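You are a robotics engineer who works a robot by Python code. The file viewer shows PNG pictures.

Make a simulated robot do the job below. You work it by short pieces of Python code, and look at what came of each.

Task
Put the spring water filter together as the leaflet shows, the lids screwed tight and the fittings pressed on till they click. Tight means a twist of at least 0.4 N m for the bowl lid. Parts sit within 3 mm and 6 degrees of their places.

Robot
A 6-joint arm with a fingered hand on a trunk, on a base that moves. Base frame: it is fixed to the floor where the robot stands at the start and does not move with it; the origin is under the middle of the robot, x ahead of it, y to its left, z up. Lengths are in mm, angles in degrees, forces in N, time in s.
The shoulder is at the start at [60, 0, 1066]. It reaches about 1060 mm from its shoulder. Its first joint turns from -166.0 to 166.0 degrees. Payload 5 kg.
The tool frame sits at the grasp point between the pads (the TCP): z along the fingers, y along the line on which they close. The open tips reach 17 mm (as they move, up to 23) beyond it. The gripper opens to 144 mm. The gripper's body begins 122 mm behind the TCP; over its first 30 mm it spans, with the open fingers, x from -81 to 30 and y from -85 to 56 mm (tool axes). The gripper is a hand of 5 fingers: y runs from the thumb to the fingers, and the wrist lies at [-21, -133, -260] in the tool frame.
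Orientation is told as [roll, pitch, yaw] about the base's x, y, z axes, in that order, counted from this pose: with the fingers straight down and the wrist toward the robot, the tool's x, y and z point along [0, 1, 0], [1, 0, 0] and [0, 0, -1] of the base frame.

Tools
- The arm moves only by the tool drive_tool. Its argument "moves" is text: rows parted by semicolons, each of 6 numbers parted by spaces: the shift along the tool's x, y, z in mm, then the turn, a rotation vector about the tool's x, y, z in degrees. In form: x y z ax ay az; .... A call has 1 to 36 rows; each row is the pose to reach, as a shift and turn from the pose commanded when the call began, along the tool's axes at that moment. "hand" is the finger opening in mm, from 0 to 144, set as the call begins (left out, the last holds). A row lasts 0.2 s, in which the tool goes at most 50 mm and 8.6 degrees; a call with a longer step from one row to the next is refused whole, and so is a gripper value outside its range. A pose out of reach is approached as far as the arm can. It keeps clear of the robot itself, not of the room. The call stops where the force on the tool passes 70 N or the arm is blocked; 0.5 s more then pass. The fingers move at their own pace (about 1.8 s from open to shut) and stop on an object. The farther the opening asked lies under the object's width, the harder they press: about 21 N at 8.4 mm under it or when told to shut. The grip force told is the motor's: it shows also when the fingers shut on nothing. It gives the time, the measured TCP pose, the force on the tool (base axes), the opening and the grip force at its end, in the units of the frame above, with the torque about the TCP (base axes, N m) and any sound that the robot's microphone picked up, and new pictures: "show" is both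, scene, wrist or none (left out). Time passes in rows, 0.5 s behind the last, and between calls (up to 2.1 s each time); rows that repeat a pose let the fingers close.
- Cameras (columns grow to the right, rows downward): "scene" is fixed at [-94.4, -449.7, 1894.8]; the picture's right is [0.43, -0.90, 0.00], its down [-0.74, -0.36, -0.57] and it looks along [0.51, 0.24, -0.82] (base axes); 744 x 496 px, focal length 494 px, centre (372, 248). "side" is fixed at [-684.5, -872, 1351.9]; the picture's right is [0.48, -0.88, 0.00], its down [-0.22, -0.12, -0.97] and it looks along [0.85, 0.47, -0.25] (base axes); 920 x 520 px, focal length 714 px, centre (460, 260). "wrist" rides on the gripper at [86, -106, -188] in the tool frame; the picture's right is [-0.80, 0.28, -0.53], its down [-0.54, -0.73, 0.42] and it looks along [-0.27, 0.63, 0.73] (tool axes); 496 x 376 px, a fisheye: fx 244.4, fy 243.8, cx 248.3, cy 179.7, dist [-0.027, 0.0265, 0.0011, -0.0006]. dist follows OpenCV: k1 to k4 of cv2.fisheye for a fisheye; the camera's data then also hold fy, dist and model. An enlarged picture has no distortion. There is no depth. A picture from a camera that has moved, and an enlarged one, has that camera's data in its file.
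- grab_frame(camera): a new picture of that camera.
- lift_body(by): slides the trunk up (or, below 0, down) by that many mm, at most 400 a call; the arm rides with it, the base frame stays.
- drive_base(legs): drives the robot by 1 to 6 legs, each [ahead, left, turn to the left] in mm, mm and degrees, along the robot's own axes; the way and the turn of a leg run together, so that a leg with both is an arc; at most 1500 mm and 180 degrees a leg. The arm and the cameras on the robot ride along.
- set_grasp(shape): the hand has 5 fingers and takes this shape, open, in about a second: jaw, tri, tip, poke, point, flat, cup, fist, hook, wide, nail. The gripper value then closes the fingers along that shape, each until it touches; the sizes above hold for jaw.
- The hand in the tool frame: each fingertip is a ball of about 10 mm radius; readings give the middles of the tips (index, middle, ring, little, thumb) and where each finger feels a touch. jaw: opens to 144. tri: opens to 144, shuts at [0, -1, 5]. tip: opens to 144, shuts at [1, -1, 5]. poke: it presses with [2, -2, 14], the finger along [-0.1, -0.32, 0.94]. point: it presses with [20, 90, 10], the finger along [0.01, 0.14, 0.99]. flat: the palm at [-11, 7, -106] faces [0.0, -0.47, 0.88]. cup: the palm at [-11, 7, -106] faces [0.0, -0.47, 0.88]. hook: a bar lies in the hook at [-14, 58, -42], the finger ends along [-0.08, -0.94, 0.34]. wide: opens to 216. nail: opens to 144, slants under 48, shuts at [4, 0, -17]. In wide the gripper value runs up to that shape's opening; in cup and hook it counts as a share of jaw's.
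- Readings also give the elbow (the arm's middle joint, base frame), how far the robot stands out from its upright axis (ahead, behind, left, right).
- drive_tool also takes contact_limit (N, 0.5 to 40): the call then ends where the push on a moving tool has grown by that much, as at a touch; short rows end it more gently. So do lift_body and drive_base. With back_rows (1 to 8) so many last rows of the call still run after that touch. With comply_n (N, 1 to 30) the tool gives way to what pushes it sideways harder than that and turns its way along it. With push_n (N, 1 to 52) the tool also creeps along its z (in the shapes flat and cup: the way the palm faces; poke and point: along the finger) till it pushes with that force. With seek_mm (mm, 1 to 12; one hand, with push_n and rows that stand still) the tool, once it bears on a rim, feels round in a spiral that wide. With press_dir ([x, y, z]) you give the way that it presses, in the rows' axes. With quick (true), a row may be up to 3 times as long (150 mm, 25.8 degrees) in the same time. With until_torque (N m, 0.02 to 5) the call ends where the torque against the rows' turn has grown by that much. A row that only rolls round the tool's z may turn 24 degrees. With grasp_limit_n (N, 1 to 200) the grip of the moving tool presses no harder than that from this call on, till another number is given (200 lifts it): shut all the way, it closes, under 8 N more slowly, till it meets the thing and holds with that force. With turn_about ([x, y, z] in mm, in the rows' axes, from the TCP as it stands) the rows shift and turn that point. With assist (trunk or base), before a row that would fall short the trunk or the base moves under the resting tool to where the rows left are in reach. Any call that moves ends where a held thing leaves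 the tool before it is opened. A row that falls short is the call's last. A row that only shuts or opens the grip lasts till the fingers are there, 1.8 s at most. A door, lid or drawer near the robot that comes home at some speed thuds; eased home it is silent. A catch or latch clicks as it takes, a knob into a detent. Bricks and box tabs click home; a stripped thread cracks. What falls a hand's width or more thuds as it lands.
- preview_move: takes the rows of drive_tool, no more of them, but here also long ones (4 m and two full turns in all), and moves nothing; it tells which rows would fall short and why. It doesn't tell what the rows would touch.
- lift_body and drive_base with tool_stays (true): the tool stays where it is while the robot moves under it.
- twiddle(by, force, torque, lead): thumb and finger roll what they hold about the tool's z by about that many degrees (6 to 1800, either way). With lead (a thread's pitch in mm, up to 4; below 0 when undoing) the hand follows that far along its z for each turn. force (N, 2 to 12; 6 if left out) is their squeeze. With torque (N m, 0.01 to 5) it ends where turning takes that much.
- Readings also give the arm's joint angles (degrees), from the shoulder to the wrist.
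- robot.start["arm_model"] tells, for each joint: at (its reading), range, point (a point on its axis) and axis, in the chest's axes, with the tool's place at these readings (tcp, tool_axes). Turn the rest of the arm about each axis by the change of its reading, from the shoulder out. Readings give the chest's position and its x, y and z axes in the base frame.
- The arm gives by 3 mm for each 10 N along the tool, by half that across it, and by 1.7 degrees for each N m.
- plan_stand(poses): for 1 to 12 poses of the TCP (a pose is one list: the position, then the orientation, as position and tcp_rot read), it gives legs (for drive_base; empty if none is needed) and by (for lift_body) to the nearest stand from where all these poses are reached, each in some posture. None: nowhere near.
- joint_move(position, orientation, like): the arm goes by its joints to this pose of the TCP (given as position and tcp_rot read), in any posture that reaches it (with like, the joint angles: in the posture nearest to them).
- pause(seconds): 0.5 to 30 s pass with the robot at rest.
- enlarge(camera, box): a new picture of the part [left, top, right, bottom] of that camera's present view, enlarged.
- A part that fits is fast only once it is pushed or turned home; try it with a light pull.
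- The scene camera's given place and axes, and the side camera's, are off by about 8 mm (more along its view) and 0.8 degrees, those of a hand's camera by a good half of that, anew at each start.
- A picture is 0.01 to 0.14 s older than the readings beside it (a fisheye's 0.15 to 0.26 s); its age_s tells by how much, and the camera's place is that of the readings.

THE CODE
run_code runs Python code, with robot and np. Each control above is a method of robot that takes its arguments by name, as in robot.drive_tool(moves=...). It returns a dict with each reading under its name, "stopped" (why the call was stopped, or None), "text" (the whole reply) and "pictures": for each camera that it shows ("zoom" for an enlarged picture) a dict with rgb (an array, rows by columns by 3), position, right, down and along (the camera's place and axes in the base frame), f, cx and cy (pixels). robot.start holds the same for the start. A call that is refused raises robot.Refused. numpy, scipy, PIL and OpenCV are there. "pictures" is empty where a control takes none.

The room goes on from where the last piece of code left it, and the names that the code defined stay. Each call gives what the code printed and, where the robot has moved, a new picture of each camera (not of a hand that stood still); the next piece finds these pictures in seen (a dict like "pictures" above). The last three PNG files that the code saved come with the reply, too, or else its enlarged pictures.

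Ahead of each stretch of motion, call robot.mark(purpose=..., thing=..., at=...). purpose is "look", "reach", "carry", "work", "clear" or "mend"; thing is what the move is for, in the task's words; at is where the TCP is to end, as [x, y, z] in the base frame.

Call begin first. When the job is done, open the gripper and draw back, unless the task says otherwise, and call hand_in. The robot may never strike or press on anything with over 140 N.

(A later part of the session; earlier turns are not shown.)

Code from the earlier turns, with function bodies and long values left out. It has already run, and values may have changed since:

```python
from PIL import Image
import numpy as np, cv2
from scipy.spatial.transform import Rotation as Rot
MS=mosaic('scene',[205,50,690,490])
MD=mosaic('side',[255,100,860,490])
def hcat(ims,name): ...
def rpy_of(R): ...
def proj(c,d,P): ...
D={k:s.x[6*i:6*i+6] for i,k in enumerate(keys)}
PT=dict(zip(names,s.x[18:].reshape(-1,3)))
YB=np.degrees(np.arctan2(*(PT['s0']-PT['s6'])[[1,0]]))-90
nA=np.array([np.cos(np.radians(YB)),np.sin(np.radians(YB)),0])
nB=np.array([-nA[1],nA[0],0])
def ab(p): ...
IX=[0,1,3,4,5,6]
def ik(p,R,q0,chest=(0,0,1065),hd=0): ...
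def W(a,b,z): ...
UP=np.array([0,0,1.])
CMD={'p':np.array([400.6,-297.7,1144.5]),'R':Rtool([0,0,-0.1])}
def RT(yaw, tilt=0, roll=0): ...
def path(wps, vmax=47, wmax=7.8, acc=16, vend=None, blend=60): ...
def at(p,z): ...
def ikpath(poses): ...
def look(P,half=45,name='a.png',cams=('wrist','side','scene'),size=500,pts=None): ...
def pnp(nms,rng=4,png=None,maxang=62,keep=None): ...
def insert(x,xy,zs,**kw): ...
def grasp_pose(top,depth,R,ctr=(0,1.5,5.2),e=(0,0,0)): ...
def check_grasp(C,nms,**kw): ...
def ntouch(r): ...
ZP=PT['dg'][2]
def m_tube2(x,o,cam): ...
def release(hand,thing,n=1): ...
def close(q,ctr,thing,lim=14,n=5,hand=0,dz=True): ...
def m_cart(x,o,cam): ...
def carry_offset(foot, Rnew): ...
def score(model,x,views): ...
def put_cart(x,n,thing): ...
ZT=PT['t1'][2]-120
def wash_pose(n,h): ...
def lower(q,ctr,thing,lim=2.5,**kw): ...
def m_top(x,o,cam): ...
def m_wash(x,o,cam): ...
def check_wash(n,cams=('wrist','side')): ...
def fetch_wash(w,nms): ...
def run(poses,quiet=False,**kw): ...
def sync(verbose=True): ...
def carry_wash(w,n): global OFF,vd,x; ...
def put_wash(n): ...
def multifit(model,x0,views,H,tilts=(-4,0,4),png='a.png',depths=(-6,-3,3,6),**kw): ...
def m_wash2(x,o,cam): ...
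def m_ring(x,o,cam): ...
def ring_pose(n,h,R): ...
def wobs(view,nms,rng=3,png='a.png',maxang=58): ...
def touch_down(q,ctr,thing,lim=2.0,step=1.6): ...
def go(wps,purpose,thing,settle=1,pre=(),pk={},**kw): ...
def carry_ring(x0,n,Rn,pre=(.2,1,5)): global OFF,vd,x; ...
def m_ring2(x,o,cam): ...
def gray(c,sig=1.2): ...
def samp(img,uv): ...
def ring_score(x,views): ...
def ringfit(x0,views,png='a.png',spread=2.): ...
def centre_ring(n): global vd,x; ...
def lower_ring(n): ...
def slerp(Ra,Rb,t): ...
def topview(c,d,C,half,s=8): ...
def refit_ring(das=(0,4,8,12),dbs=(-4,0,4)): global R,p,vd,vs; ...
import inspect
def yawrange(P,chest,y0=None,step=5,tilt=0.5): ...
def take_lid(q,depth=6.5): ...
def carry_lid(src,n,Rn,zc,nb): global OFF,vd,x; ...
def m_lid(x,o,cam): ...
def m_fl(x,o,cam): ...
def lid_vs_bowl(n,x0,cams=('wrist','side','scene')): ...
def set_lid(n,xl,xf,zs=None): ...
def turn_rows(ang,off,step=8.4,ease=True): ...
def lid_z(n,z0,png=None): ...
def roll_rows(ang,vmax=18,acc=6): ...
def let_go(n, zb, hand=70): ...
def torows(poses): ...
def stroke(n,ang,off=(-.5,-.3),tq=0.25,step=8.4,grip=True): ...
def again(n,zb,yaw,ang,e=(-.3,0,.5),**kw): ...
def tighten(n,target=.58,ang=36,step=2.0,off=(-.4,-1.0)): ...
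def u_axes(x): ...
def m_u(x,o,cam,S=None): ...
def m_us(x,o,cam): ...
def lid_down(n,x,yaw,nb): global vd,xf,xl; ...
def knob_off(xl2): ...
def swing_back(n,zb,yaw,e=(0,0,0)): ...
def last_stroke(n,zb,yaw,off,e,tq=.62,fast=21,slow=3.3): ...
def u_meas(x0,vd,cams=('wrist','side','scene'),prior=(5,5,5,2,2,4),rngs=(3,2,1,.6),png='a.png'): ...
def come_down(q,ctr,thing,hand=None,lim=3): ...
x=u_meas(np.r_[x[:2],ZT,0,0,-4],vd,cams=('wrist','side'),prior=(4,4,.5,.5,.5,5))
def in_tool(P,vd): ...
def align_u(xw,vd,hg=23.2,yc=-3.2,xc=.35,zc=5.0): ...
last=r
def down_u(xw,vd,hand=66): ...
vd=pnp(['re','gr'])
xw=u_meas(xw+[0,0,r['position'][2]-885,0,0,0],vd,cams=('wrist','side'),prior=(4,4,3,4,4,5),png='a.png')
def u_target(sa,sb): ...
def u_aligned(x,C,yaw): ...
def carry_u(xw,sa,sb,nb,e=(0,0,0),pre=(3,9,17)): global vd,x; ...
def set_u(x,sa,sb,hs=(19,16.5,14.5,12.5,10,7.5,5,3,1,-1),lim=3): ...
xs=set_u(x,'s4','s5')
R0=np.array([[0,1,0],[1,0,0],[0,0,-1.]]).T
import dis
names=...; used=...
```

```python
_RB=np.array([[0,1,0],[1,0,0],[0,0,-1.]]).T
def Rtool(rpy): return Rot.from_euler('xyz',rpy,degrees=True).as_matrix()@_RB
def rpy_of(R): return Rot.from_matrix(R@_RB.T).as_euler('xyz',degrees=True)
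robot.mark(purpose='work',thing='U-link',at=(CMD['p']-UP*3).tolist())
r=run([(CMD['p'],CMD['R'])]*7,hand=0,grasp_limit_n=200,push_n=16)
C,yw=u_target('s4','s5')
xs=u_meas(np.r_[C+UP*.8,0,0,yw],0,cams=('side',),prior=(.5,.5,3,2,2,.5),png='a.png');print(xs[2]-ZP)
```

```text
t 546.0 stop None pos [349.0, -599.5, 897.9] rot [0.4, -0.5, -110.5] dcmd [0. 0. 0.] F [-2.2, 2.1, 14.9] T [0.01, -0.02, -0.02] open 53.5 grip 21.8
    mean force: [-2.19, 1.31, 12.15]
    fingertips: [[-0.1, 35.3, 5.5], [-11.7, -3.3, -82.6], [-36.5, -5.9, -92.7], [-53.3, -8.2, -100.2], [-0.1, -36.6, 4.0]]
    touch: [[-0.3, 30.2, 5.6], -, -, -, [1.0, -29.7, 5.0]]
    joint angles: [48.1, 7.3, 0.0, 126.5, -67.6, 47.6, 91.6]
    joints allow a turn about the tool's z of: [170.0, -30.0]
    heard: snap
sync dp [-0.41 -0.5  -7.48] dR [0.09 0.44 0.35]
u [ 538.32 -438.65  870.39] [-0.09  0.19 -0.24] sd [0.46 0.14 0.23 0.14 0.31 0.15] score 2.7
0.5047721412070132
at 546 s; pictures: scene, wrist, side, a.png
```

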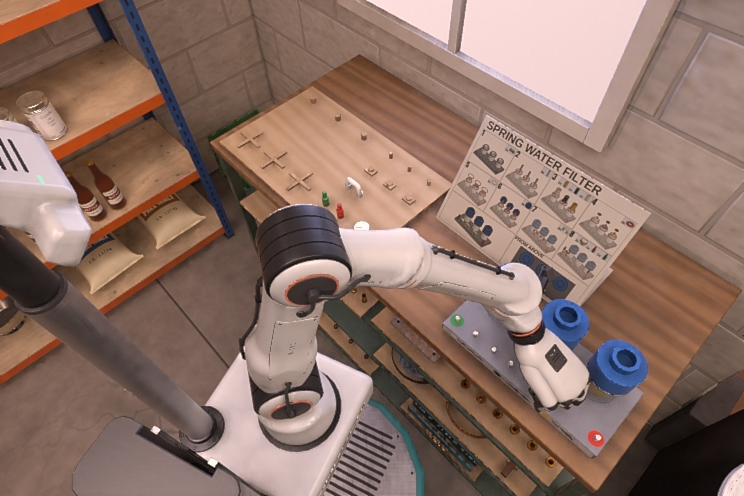

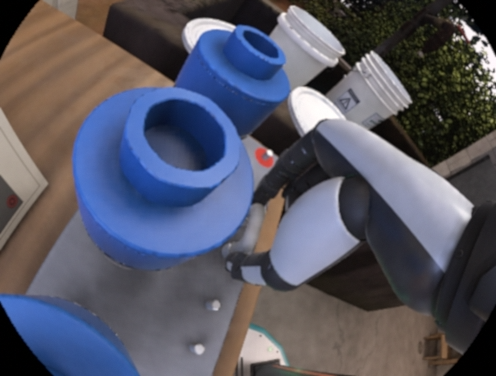

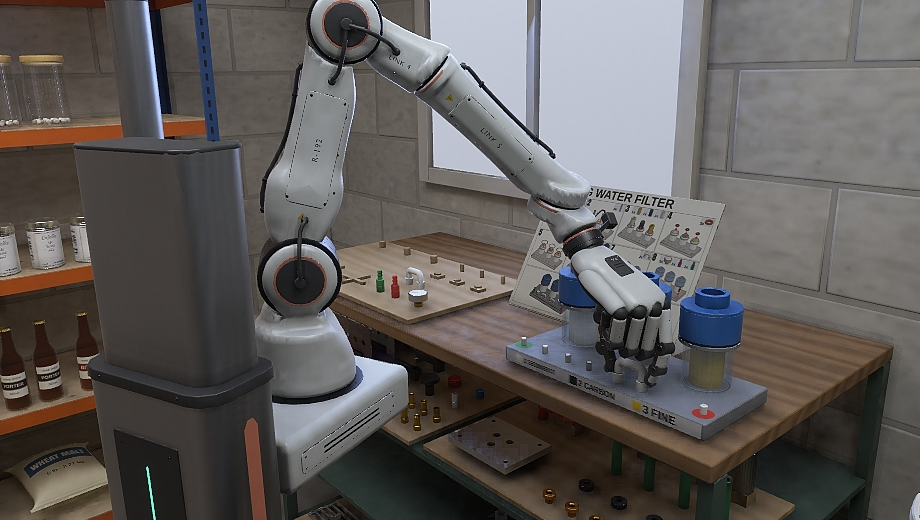

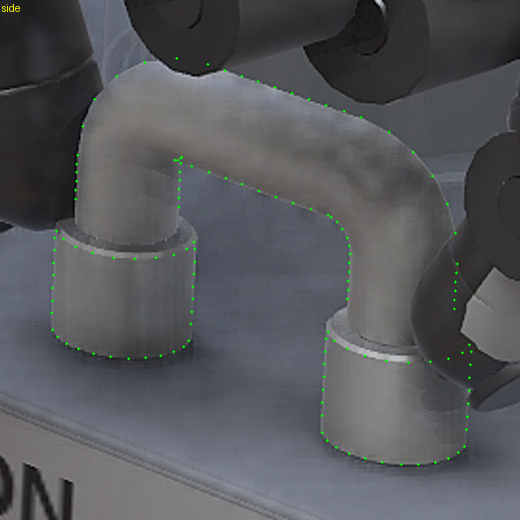

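```python
def pull_check(thing,up=3.0):
    p0=CMD['p'].copy();zt=last['position'][2]+up
    robot.mark(purpose='work',thing=thing,at=at(p0,zt).tolist())
    zs=[p0[2]+(zt-1.5-p0[2])*f for f in(.5,.85,1)]+[zt-.5,zt,zt,zt]
    return run([(at(p0,z),CMD['R']) for z in zs])
r=pull_check('U-link',3.2)
xs=u_meas(np.r_[C+UP*.8,0,0,yw],0,cams=('side',),prior=(.5,.5,3,2,2,.5),png='a.png');print(xs[2]-ZP)
```

```text
t 547.5 stop None pos [348.8, -599.6, 898.3] rot [0.2, -0.5, -110.5] dcmd [ 0.21  0.4  -2.8 ] F [-1.9, 0.9, -3.8] T [-0.04, 0.03, 0.03] open 52.5 grip 20.9
    mean force: [-1.93, 0.72, -3.7]
    fingertips: [[-0.1, 35.3, 5.5], [-11.7, -3.3, -82.6], [-36.5, -5.9, -92.7], [-53.3, -8.2, -100.2], [1.4, -37.7, 3.7]]
    touch: [[1.0, 29.2, 5.1], -, -, -, [0.8, -28.6, 4.4]]
    joint angles: [48.1, 7.0, 0.0, 126.4, -67.2, 48.0, 90.8]
    joints allow a turn about the tool's z of: [170.0, -30.0]
u [ 538.32 -438.71  870.49] [-0.13 -0.22 -0.22] sd [0.46 0.14 0.23 0.14 0.3  0.15] score 2.72
0.6112750642197398
at 548 s; pictures: scene, wrist, side, a.png
```

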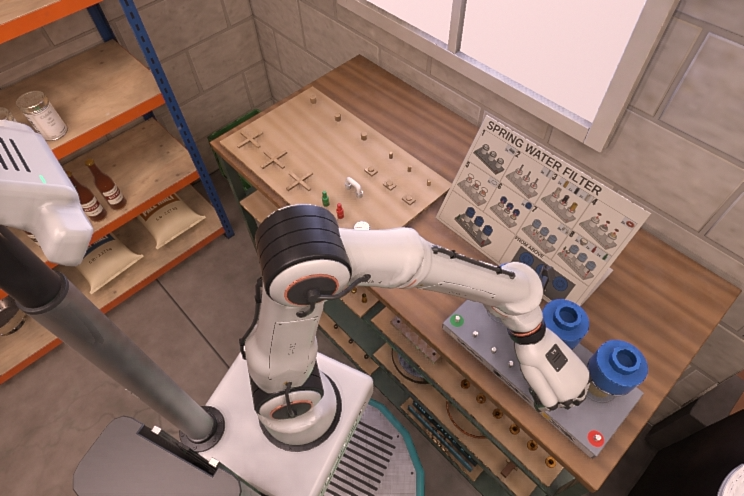

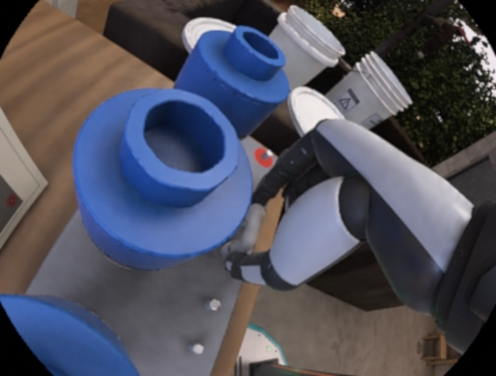

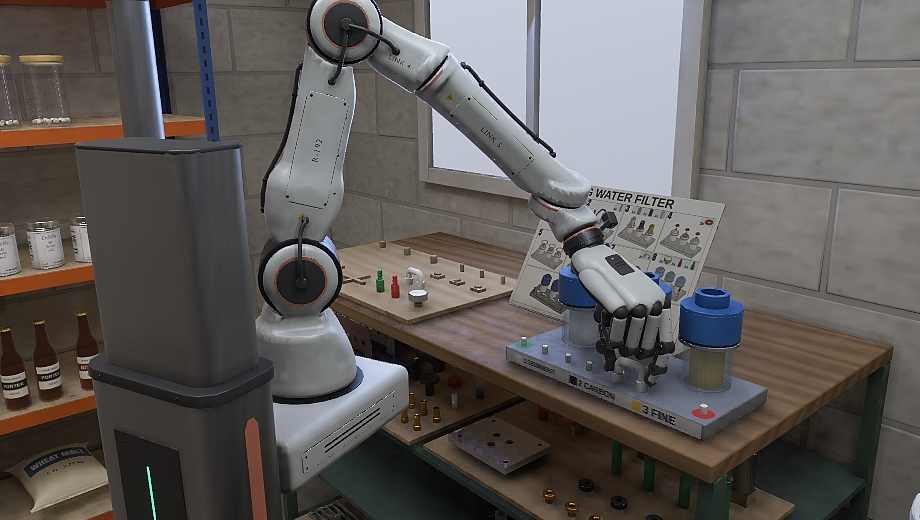

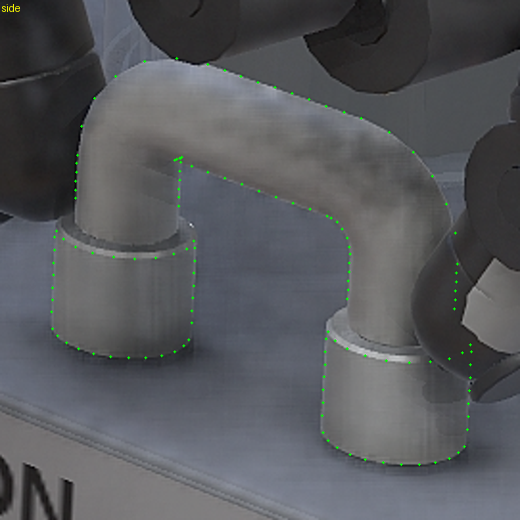

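```python
release(66,'U-link')
RU=RT(YB-90,.6)
p0=CMD['p'].copy()
tg=grasp_pose(PT['uA']+UP*23.6,-26,RU,(.2,-1,4.8),e=(0,1,.5))
wps=[(at(p0,950),None,18),(W(530,-380,955),RU,50),(W(528,-10,958),RU,90),(at(tg,958),RU,30),(tg,RU)]
ikpath(path(wps))
r=go(wps,'reach','U-link',pre=(3,),settle=2,pk=dict(vend=5))
vd=pnp(['re','gr','ga'],png='c.png')
xw=u_meas(np.r_[PT['uA'],0,0,0],vd,cams=('wrist','side'),prior=(4,4,.6,.3,.3,3),png='a.png');_=align_u(xw,vd)
look(C+UP*20,45,'b.png',cams=('side','scene'))
```

```text
released t 549.9 open 65.5 touch None F [-0.2, 0.3, -0.5]
q min [-26.77  -6.48  60.64 -69.91  49.44  82.69   0.  ] max [ 47.9   48.14 132.06 -60.16 126.77 106.68   0.  ] step [ 7.4   7.42 11.89  3.56  7.07  5.26  0.  ]
t 555.3 stop None pos [688.9, 11.6, 911.2] rot [-0.1, -0.7, -110.5] dcmd [-0.08 -0.95  1.01] F [-0.7, 0.1, -0.5] T [0.01, 0.0, -0.02] open 65.4 grip 0.0
    mean force: [-0.17, -0.22, -0.46]
    fingertips: [[-0.3, 43.0, 5.5], [-13.7, -5.0, -67.0], [-34.4, -9.6, -77.4], [-50.8, -11.3, -86.6], [0.4, -43.8, 4.0]]
    joint angles: [-26.5, 47.7, 0.0, 62.3, -66.9, 122.1, 97.6]
    joints allow a turn about the tool's z of: [40.0, -110.0]
Traceback (most recent call last):
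  File "code152", line 8, in <module>
    vd=pnp(['re','gr','ga'],png='c.png')
  File "code25", line 39, in pnp
    s=least_squares(f,np.zeros(6));print('pnp',s.x,{o['n']:round(float(v),1) for o,v in zip(ob,np.linalg.norm(s.fun[:-6].reshape(-1,2),axis=1))})
  File "code25", line 37, in f
    e=np.array([(proj(o['c'],D['wrist']+v,PT[o['n']])[0]-o['uv'])/o['sig'] for o in ob]);e=e/(1+(e*e).sum(1,keepdims=True)/4)**.4
                                                                                                ~~~~~~~~~^^^^^^^^^^^^^^^^^
numpy.exceptions.AxisError: axis 1 is out of bounds for array of dimension 1
at 555 s; pictures: scene, wrist, side, c.png
```

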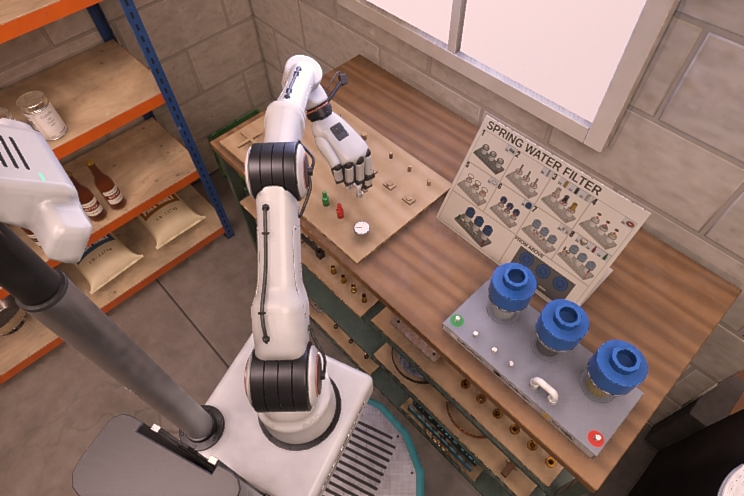

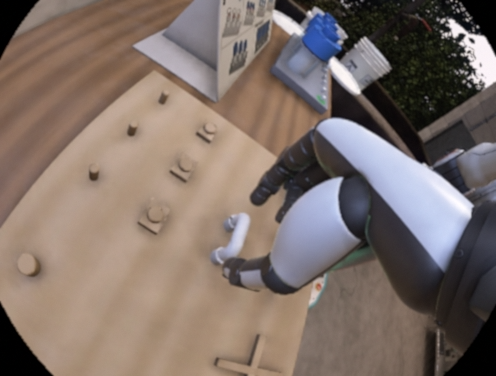

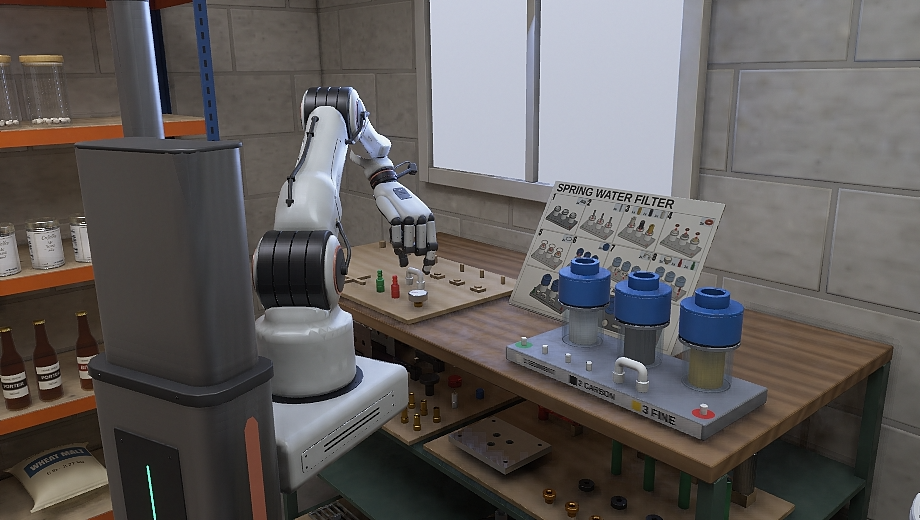

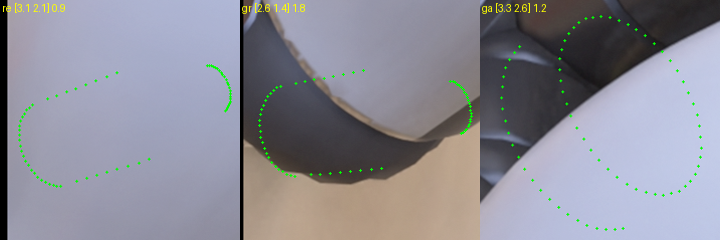

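```python
vd=np.zeros(6)
xw=u_meas(np.r_[PT['uA'],0,0,0],vd,cams=('wrist',),prior=(4,4,.6,.2,.2,3),rngs=(4,3,2,1,.6),png='a.png')
assert np.abs(xw[:3]-PT['uA']).max()<4
down_u(xw,vd)
xw=u_meas(xw,vd,cams=('wrist',),prior=(4,4,.6,.2,.2,3),png='b.png');_=align_u(xw,vd)
look(PT['uA']+UP*20,45,'c.png',cams=('side','scene'))
```

```text
u [642.67 254.69 856.37] [ 0.11 -0.04  0.06] sd [0.19 0.13 0.34 0.15 0.13 0.11] score 2.56
legs [[  0.93 -24.5   31.24]
 [  0.8   20.49  31.84]] turn 0.1579511526140734
t 557.0 stop None pos [688.9, 13.8, 882.5] rot [-0.1, -0.7, -110.5] dcmd [-0.96  0.8  -0.94] F [0.3, -0.2, -0.6] T [0.0, 0.03, -0.01] open 65.4 grip 0.1
    fingertips: [[-0.3, 43.0, 5.5], [-13.7, -5.0, -67.0], [-34.4, -9.6, -77.4], [-50.8, -11.3, -86.6], [0.4, -43.8, 4.0]]
    joint angles: [-26.7, 49.4, 0.0, 63.4, -64.5, 118.4, 101.0]
    joints allow a turn about the tool's z of: [90.0, -110.0]
u [640.9  256.27 855.77] [ 0.07 -0.07 -0.01] sd [0.2  0.14 0.32 0.15 0.13 0.11] score 2.59
legs [[  0.8  -24.1    5.47]
 [  0.74  20.89   6.17]] turn 0.07470928951367055
at 557 s; pictures: scene, wrist, side, a.png, b.png, c.png
```

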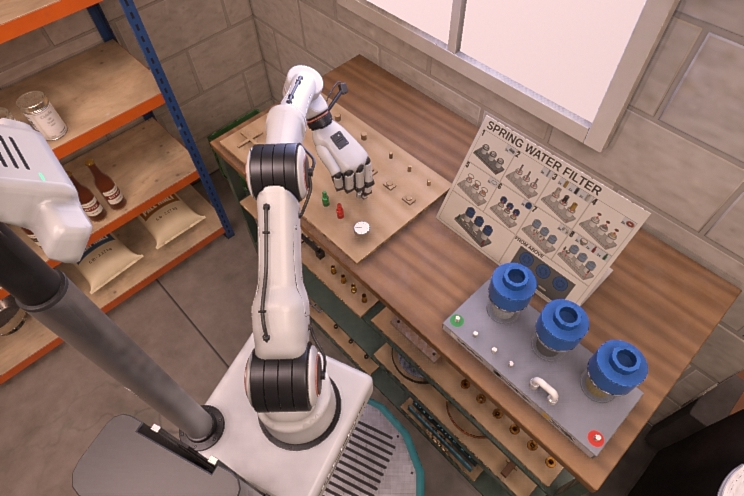

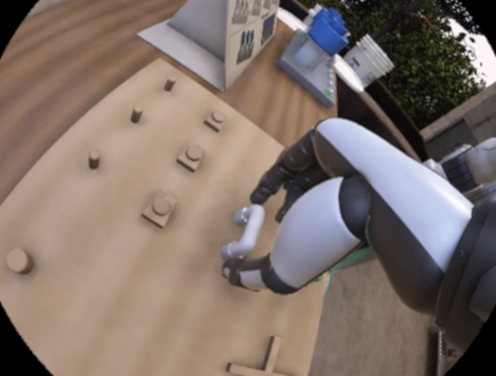

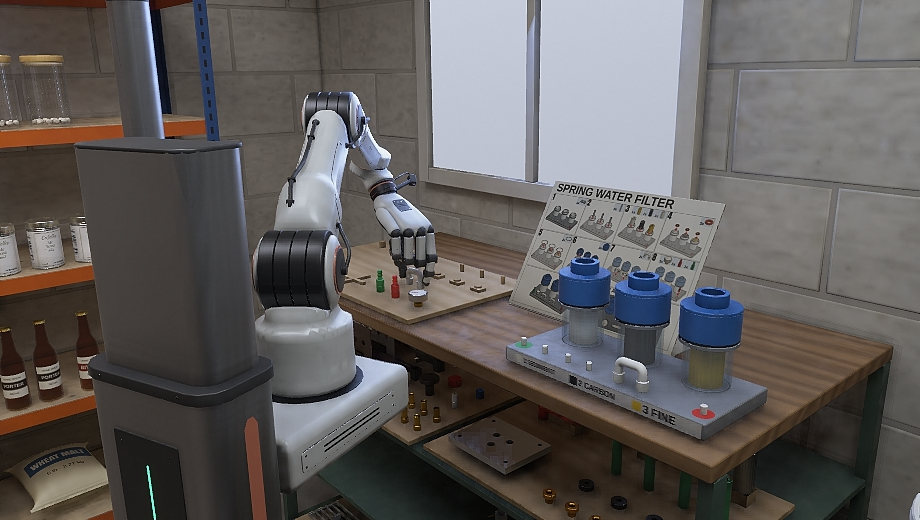

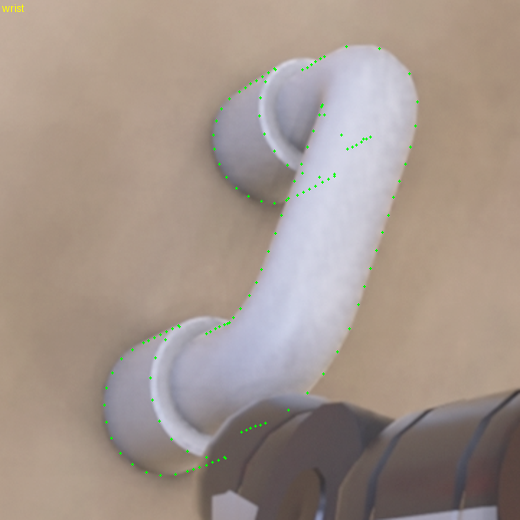

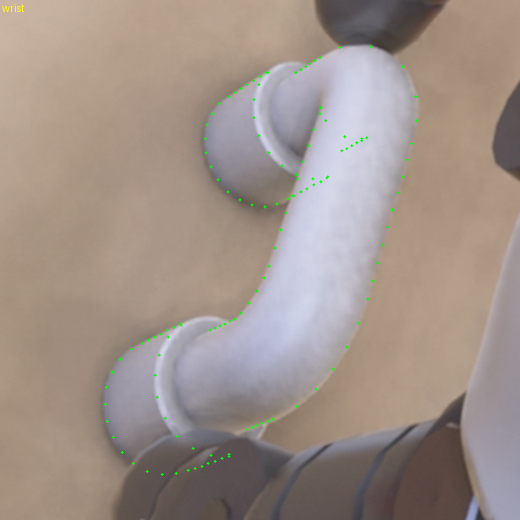

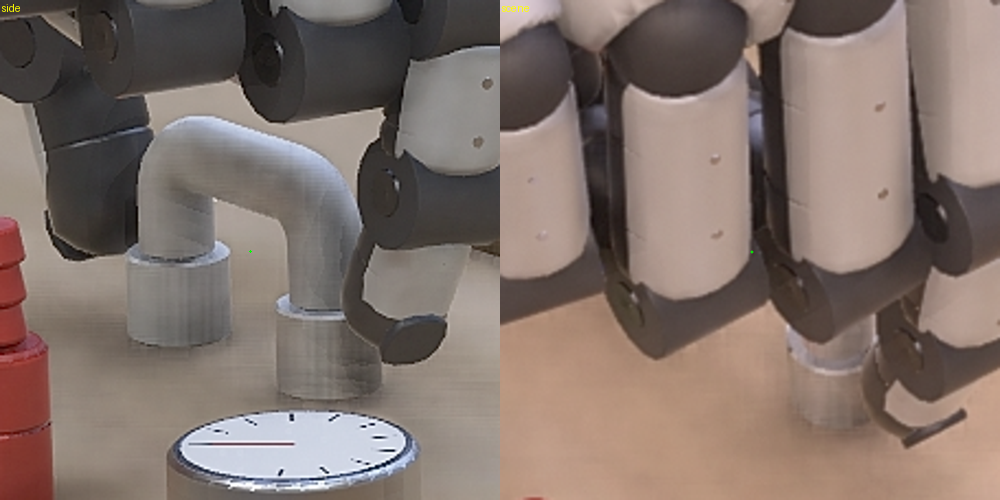

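```python
tg=CMD['p']+CMD['R']@np.array([.7,-.6,0])
robot.mark(purpose='reach',thing='U-link',at=tg.tolist())
r=run([(tg,CMD['R'])]*5,hand=0,grasp_limit_n=7)
assert r['grip_force']>4 and ntouch(r)==2
xw=u_meas(xw,vd,cams=('wrist',),prior=(4,4,.6,1,1,3),png=None);_=align_u(xw,vd)
assert np.abs(xw[3:]).max()<3
carry_u(np.r_[xw[:2],ZT,0,0,xw[5]],'s2','s3',['s0','s1','s2','dg','s6','dr'],e=(-.7,.2,-1),pre=(.8,3,9,17))
```

```text
t 558.7 stop None pos [690.0, 13.4, 884.3] rot [-0.2, -0.7, -110.5] dcmd [-0.73  0.09  0.87] F [-0.2, 0.1, 0.6] T [-0.02, -0.03, -0.01] open 54.6 grip 7.1
    mean force: [-0.23, 0.1, 0.36]
    fingertips: [[0.2, 36.5, 6.4], [-13.4, -4.8, -81.6], [-34.4, -8.6, -91.4], [-52.8, -9.3, -99.0], [-0.3, -37.8, 3.7]]
    touch: [[1.5, 31.1, 8.1], -, -, -, [1.8, -29.9, 6.8]]
    joint angles: [-26.6, 49.7, 0.0, 62.9, -64.7, 118.7, 100.7]
    joints allow a turn about the tool's z of: [90.0, -110.0]
u [642.44 257.17 855.5 ] [ 0.23 -0.02 -0.91] sd [0.23 0.18 0.37 0.23 0.19 0.11] score 2.53
legs [[  1.93 -22.72   4.42]
 [  1.14  22.27   5.14]] turn 0.9996821335065716
target [ 538.23 -333.84  869.88] -0.005316582866094916
q min [-26.61  -6.23  60.99 -68.45  58.96  89.52   0.  ] max [ 33.93  49.15 132.57 -60.04 124.13 106.96   0.  ] step [ 7.25  7.61 12.21  3.75  7.32  4.87  0.  ]
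t 564.2 stop None pos [383.2, -503.8, 918.4] rot [0.0, -0.6, -109.8] dcmd [-1.24 -0.81  1.36] F [0.6, 0.3, -0.5] T [-0.01, 0.02, 0.03] open 54.2 grip 7.1
    mean force: [-0.31, -0.05, -0.1]
    fingertips: [[0.2, 36.5, 6.4], [-13.5, -2.9, -82.6], [-34.9, -5.7, -93.5], [-51.9, -6.6, -100.4], [-0.3, -37.8, 3.7]]
    touch: [[1.2, 29.7, 6.6], -, -, -, [2.7, -29.4, 5.6]]
    joint angles: [33.8, -0.4, 0.0, 132.0, -66.0, 59.0, 94.2]
    joints allow a turn about the tool's z of: [160.0, -40.0]
pnp [ 0.65 -1.09  0.74  0.01  0.02  0.  ] {'s0': 1.3, 's1': 1.0, 's2': 1.0, 'dg': 0.5, 's6': 0.3, 'dr': 0.1}
u [ 539.49 -335.74  890.26] [-0.54 -0.26 -0.55] sd [0.09 0.05 0.04 0.12 0.16 0.09] score 2.35
legs [[  2.68 -23.29   5.05]
 [  1.59  21.7    5.32]] turn 1.3948973807760567
off [ 1.26 -1.89 20.38] -0.5444568007907014
at 564 s; pictures: scene, wrist, side, c.png, a.png, b.png
```

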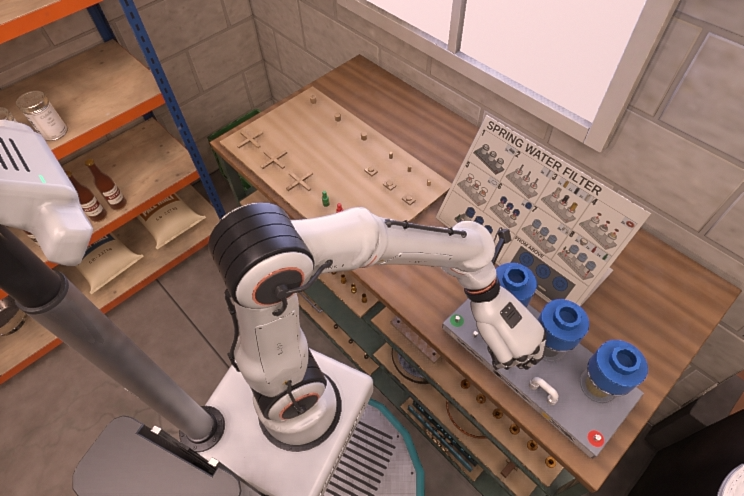

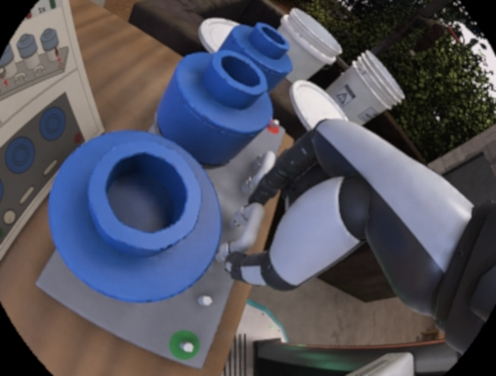

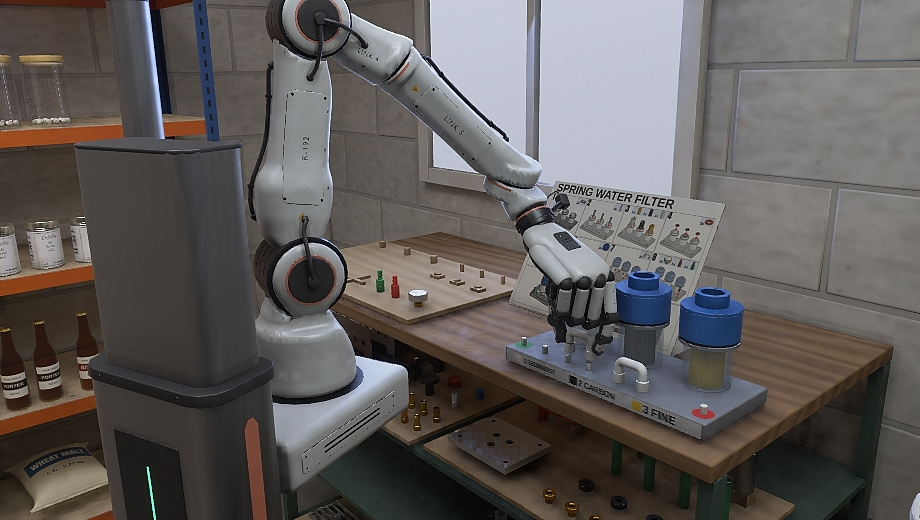

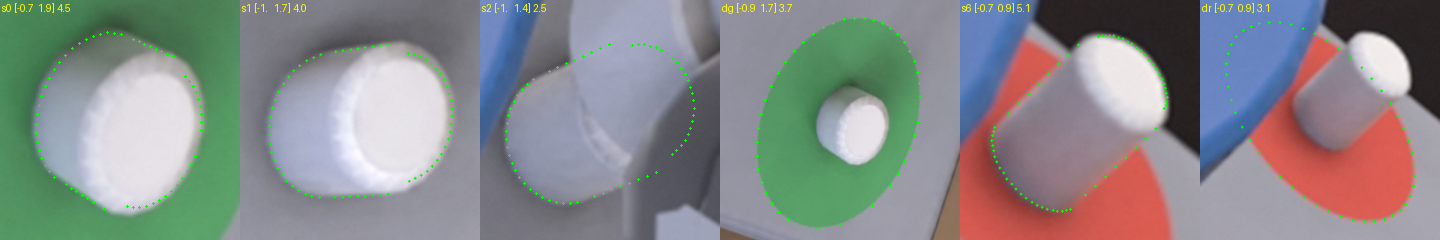

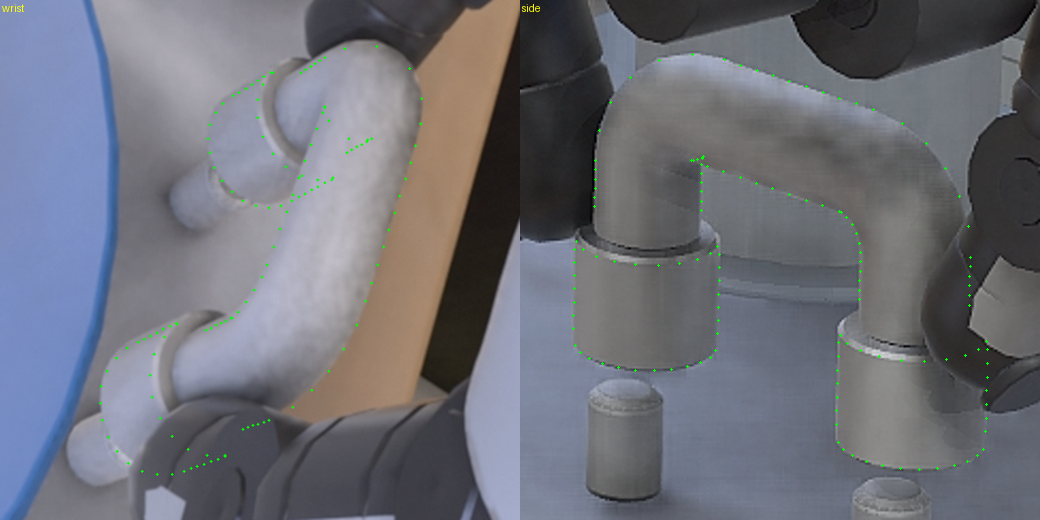

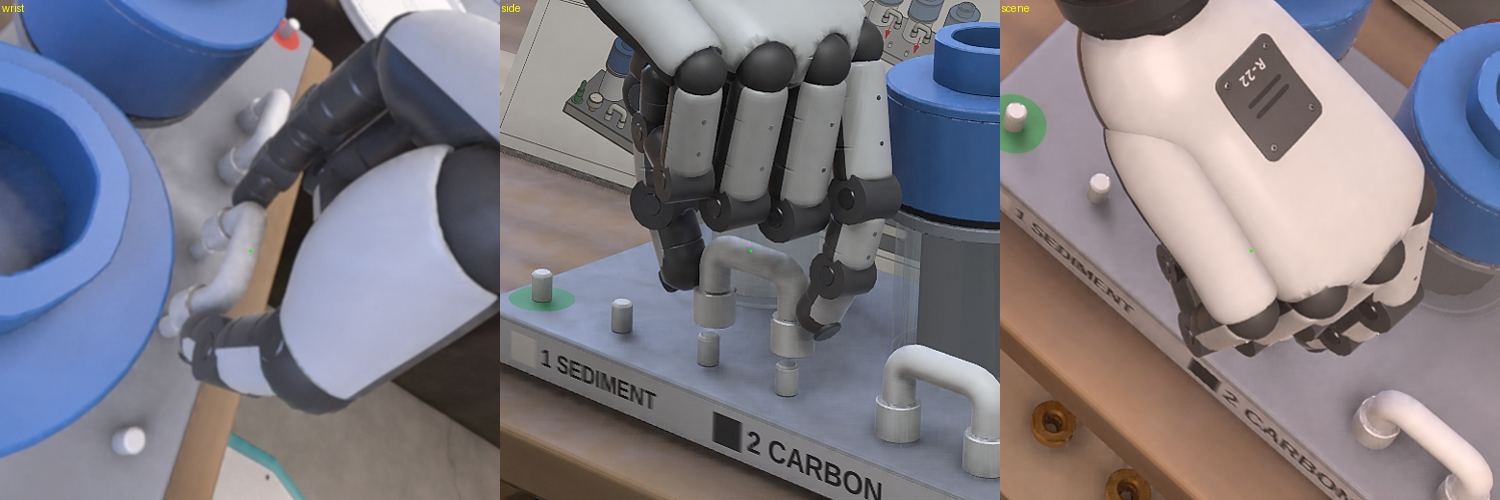

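```python
xs=set_u(x,'s2','s3',hs=(19,17,15,12.5,10,7.5,5,3,1,-1));print(xs[2]-ZP)
```

```text
t 566.9 stop stopped in row 10: the force on the tool changed by as much as was asked; the commanded pose now lies on the row's line, as far along as the tool got pos [384.6, -500.5, 898.4] rot [-0.3, -0.5, -109.3] dcmd [0. 0. 0.] F [-0.9, -1.6, -1.1] T [-0.05, 0.0, 0.0] open 54.2 grip 6.6
    fingertips: [[0.2, 36.5, 6.4], [-13.5, -2.9, -82.6], [-34.9, -5.7, -93.5], [-51.9, -6.6, -100.4], [-0.3, -37.8, 3.7]]
    touch: [[2.2, 31.5, 7.0], -, -, -, [3.3, -29.0, 4.9]]
    joint angles: [33.7, 1.7, 0.0, 133.0, -67.0, 56.7, 97.3]
    joints allow a turn about the tool's z of: [160.0, -40.0]
    heard: snap
    stopped in row 10: the force on the tool changed by as much as was asked; the commanded pose now lies on the row's line, as far along as the tool got
sync dp [-0.15 -0.49 -0.01] dR [ 0.34 -0.01 -0.02]
height by arm 0.3810293347419247
u [ 538.25 -333.81  870.32] [0.07 0.07 0.03] sd [0.46 0.17 0.21 0.14 0.28 0.14] score 2.89
0.4395794281895178
at 567 s; pictures: scene, wrist, side, a.png
```

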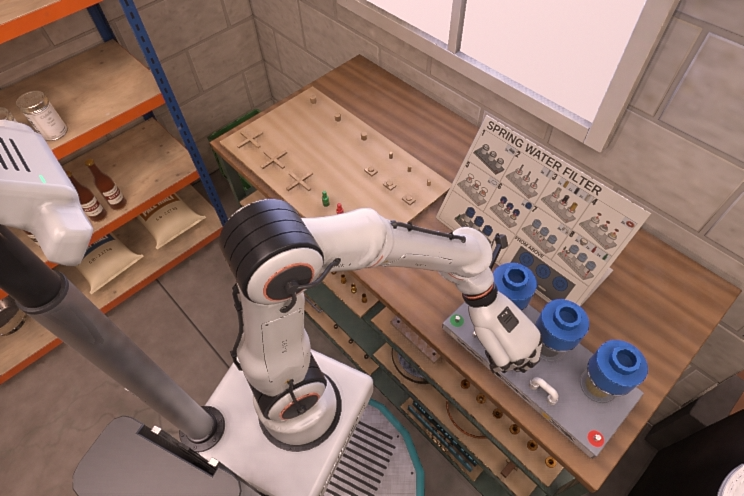

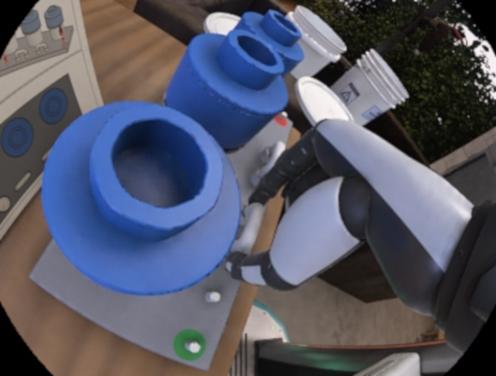

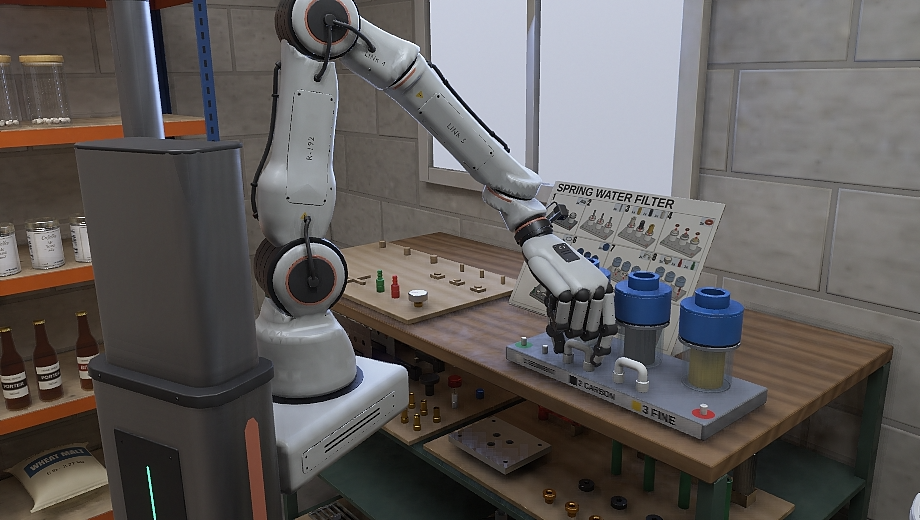

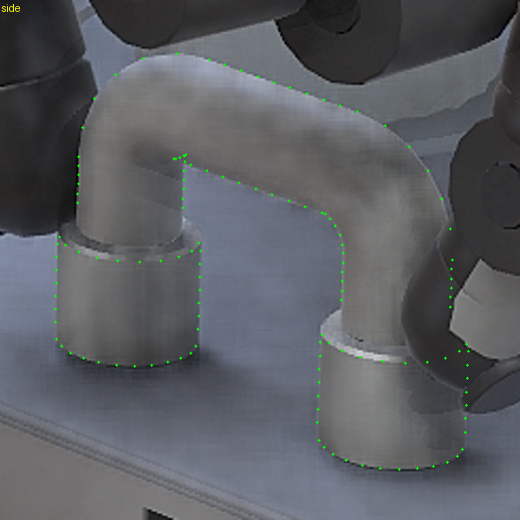

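```python
p0=CMD['p'].copy();robot.mark(purpose='work',thing='U-link',at=(p0+UP*2.2).tolist())
r=run([(p0+UP*h,CMD['R']) for h in(1,2.2,2.2,2.2)])
C,yw=u_target('s2','s3')
xs=u_meas(np.r_[C+UP*.8,0,0,yw],0,cams=('side',),prior=(.5,.5,3,2,2,.5),png='a.png');print(xs[2]-ZP)
zg=look(PT['ga']-UP*10,32,'b.png',cams=('side','scene'),size=700)
```

```text
t 567.8 stop None pos [384.0, -501.4, 899.0] rot [-0.5, -0.3, -109.4] dcmd [-0.45 -0.41 -1.59] F [-0.8, 0.1, -6.5] T [-0.01, 0.03, -0.03] open 53.0 grip 6.8
    mean force: [-0.2, -0.05, -4.89]
    fingertips: [[0.2, 36.5, 6.4], [-13.5, -2.9, -82.6], [-34.9, -5.7, -93.5], [-51.9, -6.6, -100.4], [-0.3, -37.8, 3.7]]
    touch: [[0.8, 30.7, 6.0], -, -, -, [1.8, -28.6, 4.5]]
    joint angles: [33.8, 1.6, 0.0, 132.8, -66.7, 56.8, 96.9]
    joints allow a turn about the tool's z of: [160.0, -40.0]
u [ 538.28 -333.84  870.29] [-0.08  0.28  0.1 ] sd [0.46 0.17 0.21 0.14 0.28 0.14] score 2.91
0.4073875754644405
at 568 s; pictures: scene, wrist, side, a.png, b.png
```

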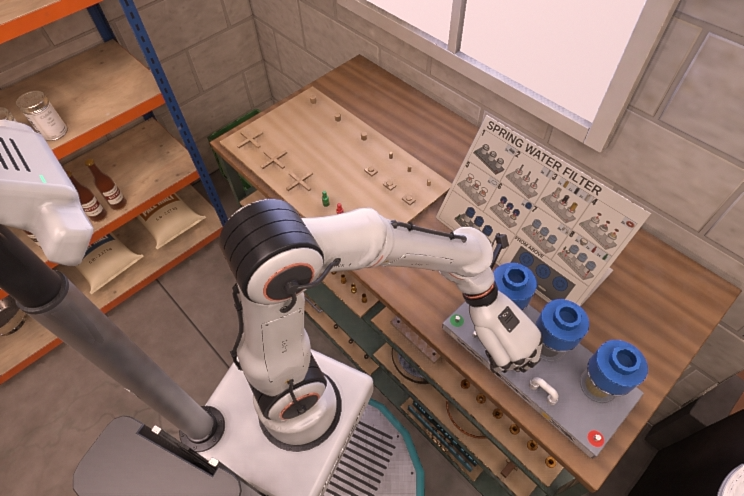

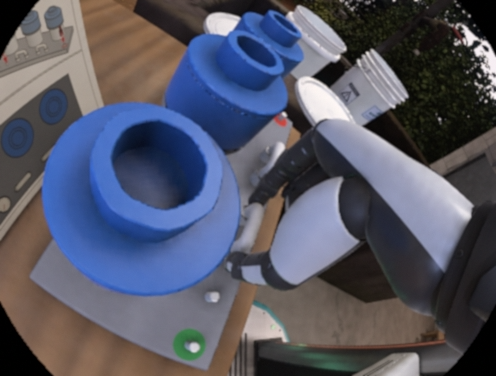

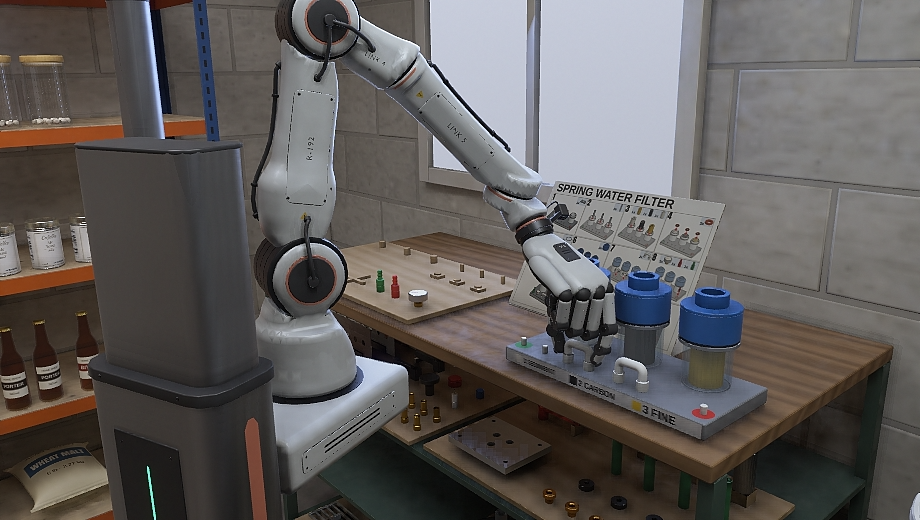

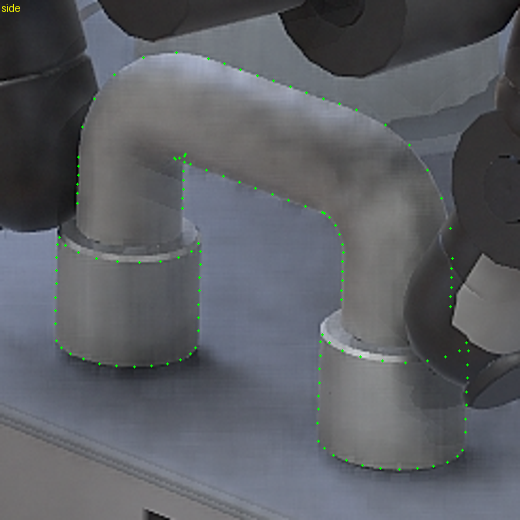

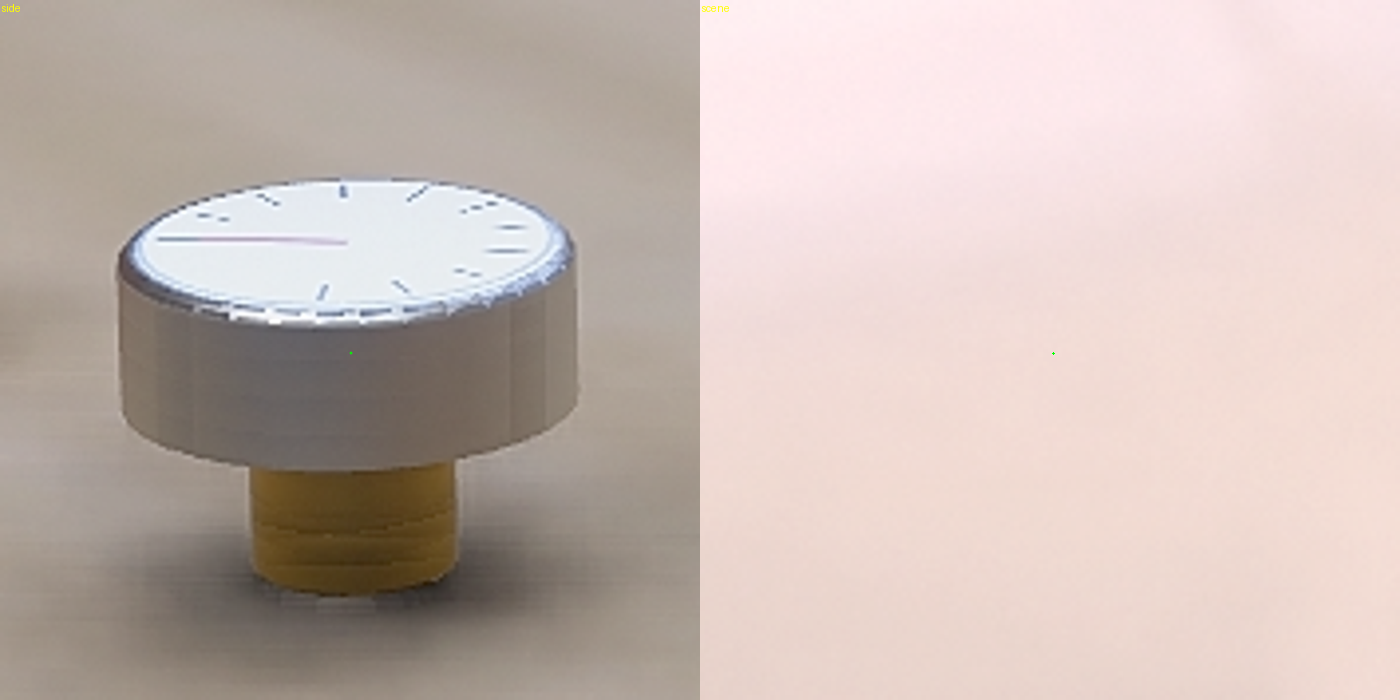

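```python
print(type(MS),MS.keys() if isinstance(MS,dict) else None,MS['rgb'].shape if isinstance(MS,dict) else MS.shape)
hcat([topview(MS,D['scene'],PT['ga'],26,12),topview(MD,D['side'],PT['ga'],26,12)],'a.png')
# leaflet plane
O=W(741,37,842);eu=-nB;ev=(W(889,37,1105)-O);Lh=np.linalg.norm(ev);ev/=Lh
def leaf(c,d,u0,u1,v0,v1,s):
    U,V=np.meshgrid(np.arange(u0,u1,1/s),np.arange(v1,v0,-1/s));P=O+U[...,None]*eu+V[...,None]*ev
    uv=proj(c,d,P.reshape(-1,3)).reshape(*U.shape,2).astype(np.float32)-.5
    return Image.fromarray(cv2.remap(c['rgb'],uv[...,0],uv[...,1],cv2.INTER_CUBIC))
leaf(MS,D['scene'],200,420,0,110,6).save('b.png')
ch=np.array(last['chest position']);qn=np.array(last['joint angles'])
for nm,P in(('gr',at(PT['gr'],885)),('re',at(PT['re'],885)),('ga',at(PT['ga'],884)),('s0',at(PT['s0'],899)),('s1',at(PT['s1'],897)),('s6',at(PT['s6'],899))):
    for yaw,roll in((-110,0),(-80,0),(-80,8),(-80,-8)):
        qq,ee=ik(P,RT(yaw,.6,roll),qn,ch);print(nm,yaw,roll,qq[IX].round(0),round(ee,1),'| tool z (ab)',np.round(RT(yaw,.6,roll)[:,2]@np.c_[nA,nB],2))
```

```text
<class 'dict'> dict_keys(['position', 'right', 'down', 'along', 'f', 'cx', 'cy', 'rgb', ('g', 1.2), 'cam', ('g', 1.5)]) (2640, 2910, 3)
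gr -110 0 [-34.  43.  75. -59. 115. 110.] 0.0 | tool z (ab) [ 0.   -0.01]
gr -80 0 [-37.  33.  91. -62.  93. 103.] 0.0 | tool z (ab) [ 0.01 -0.01]
gr -80 8 [-39.  29.  98. -63.  85. 116.] 0.0 | tool z (ab) [0.13 0.06]
gr -80 -8 [-36.  38.  83. -62. 102.  91.] 0.0 | tool z (ab) [-0.11 -0.08]
re -110 0 [-30.  35.  87. -57. 107. 114.] 0.0 | tool z (ab) [ 0.   -0.01]
re -80 0 [-34.  26. 102. -61.  87. 106.] 0.0 | tool z (ab) [ 0.01 -0.01]
re -80 8 [-35.  23. 108. -63.  79. 118.] 0.0 | tool z (ab) [0.13 0.06]
re -80 -8 [-32.  31.  94. -61.  95.  94.] 0.0 | tool z (ab) [-0.11 -0.08]
ga -110 0 [-25.  27. 102. -56.  97. 116.] 0.0 | tool z (ab) [ 0.   -0.01]
ga -80 0 [-28.  18. 115. -62.  79. 108.] 0.0 | tool z (ab) [ 0.01 -0.01]
ga -80 8 [-29.  14. 121. -64.  71. 120.] 0.0 | tool z (ab) [0.13 0.06]
ga -80 -8 [-26.  22. 108. -61.  87.  96.] 0.0 | tool z (ab) [-0.11 -0.08]
s0 -110 0 [ 14.   1. 134. -64.  70. 106.] 0.0 | tool z (ab) [ 0.   -0.01]
s0 -80 0 [ 18.  -9. 145. -69.  47.  93.] 0.0 | tool z (ab) [ 0.01 -0.01]
s0 -80 8 [ 21. -12. 147. -68.  39.  98.] 12.5 | tool z (ab) [0.13 0.06]
s0 -80 -8 [ 15.  -4. 139. -69.  56.  86.] 0.0 | tool z (ab) [-0.11 -0.08]
s1 -110 0 [ 22.   1. 134. -66.  64. 103.] 0.0 | tool z (ab) [ 0.   -0.01]
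s1 -80 0 [ 28.  -9. 144. -70.  40.  90.] 0.0 | tool z (ab) [ 0.01 -0.01]
s1 -80 8 [ 32. -11. 147. -68.  30.  94.] 9.2 | tool z (ab) [0.13 0.06]
s1 -80 -8 [ 24.  -4. 140. -70.  50.  83.] 0.0 | tool z (ab) [-0.11 -0.08]
s6 -110 0 [ 62.  17. 113. -64.  40.  79.] 0.0 | tool z (ab) [ 0.   -0.01]
s6 -80 0 [ 70.  14. 118. -33.  15.  33.] 0.0 | tool z (ab) [ 0.01 -0.01]
s6 -80 8 [ 74.  14. 119.  15.  11. -11.] 0.0 | tool z (ab) [0.13 0.06]
s6 -80 -8 [ 65.  15. 116. -56.  23.  49.] 0.0 | tool z (ab) [-0.11 -0.08]
at 568 s; pictures: a.png, b.png
```

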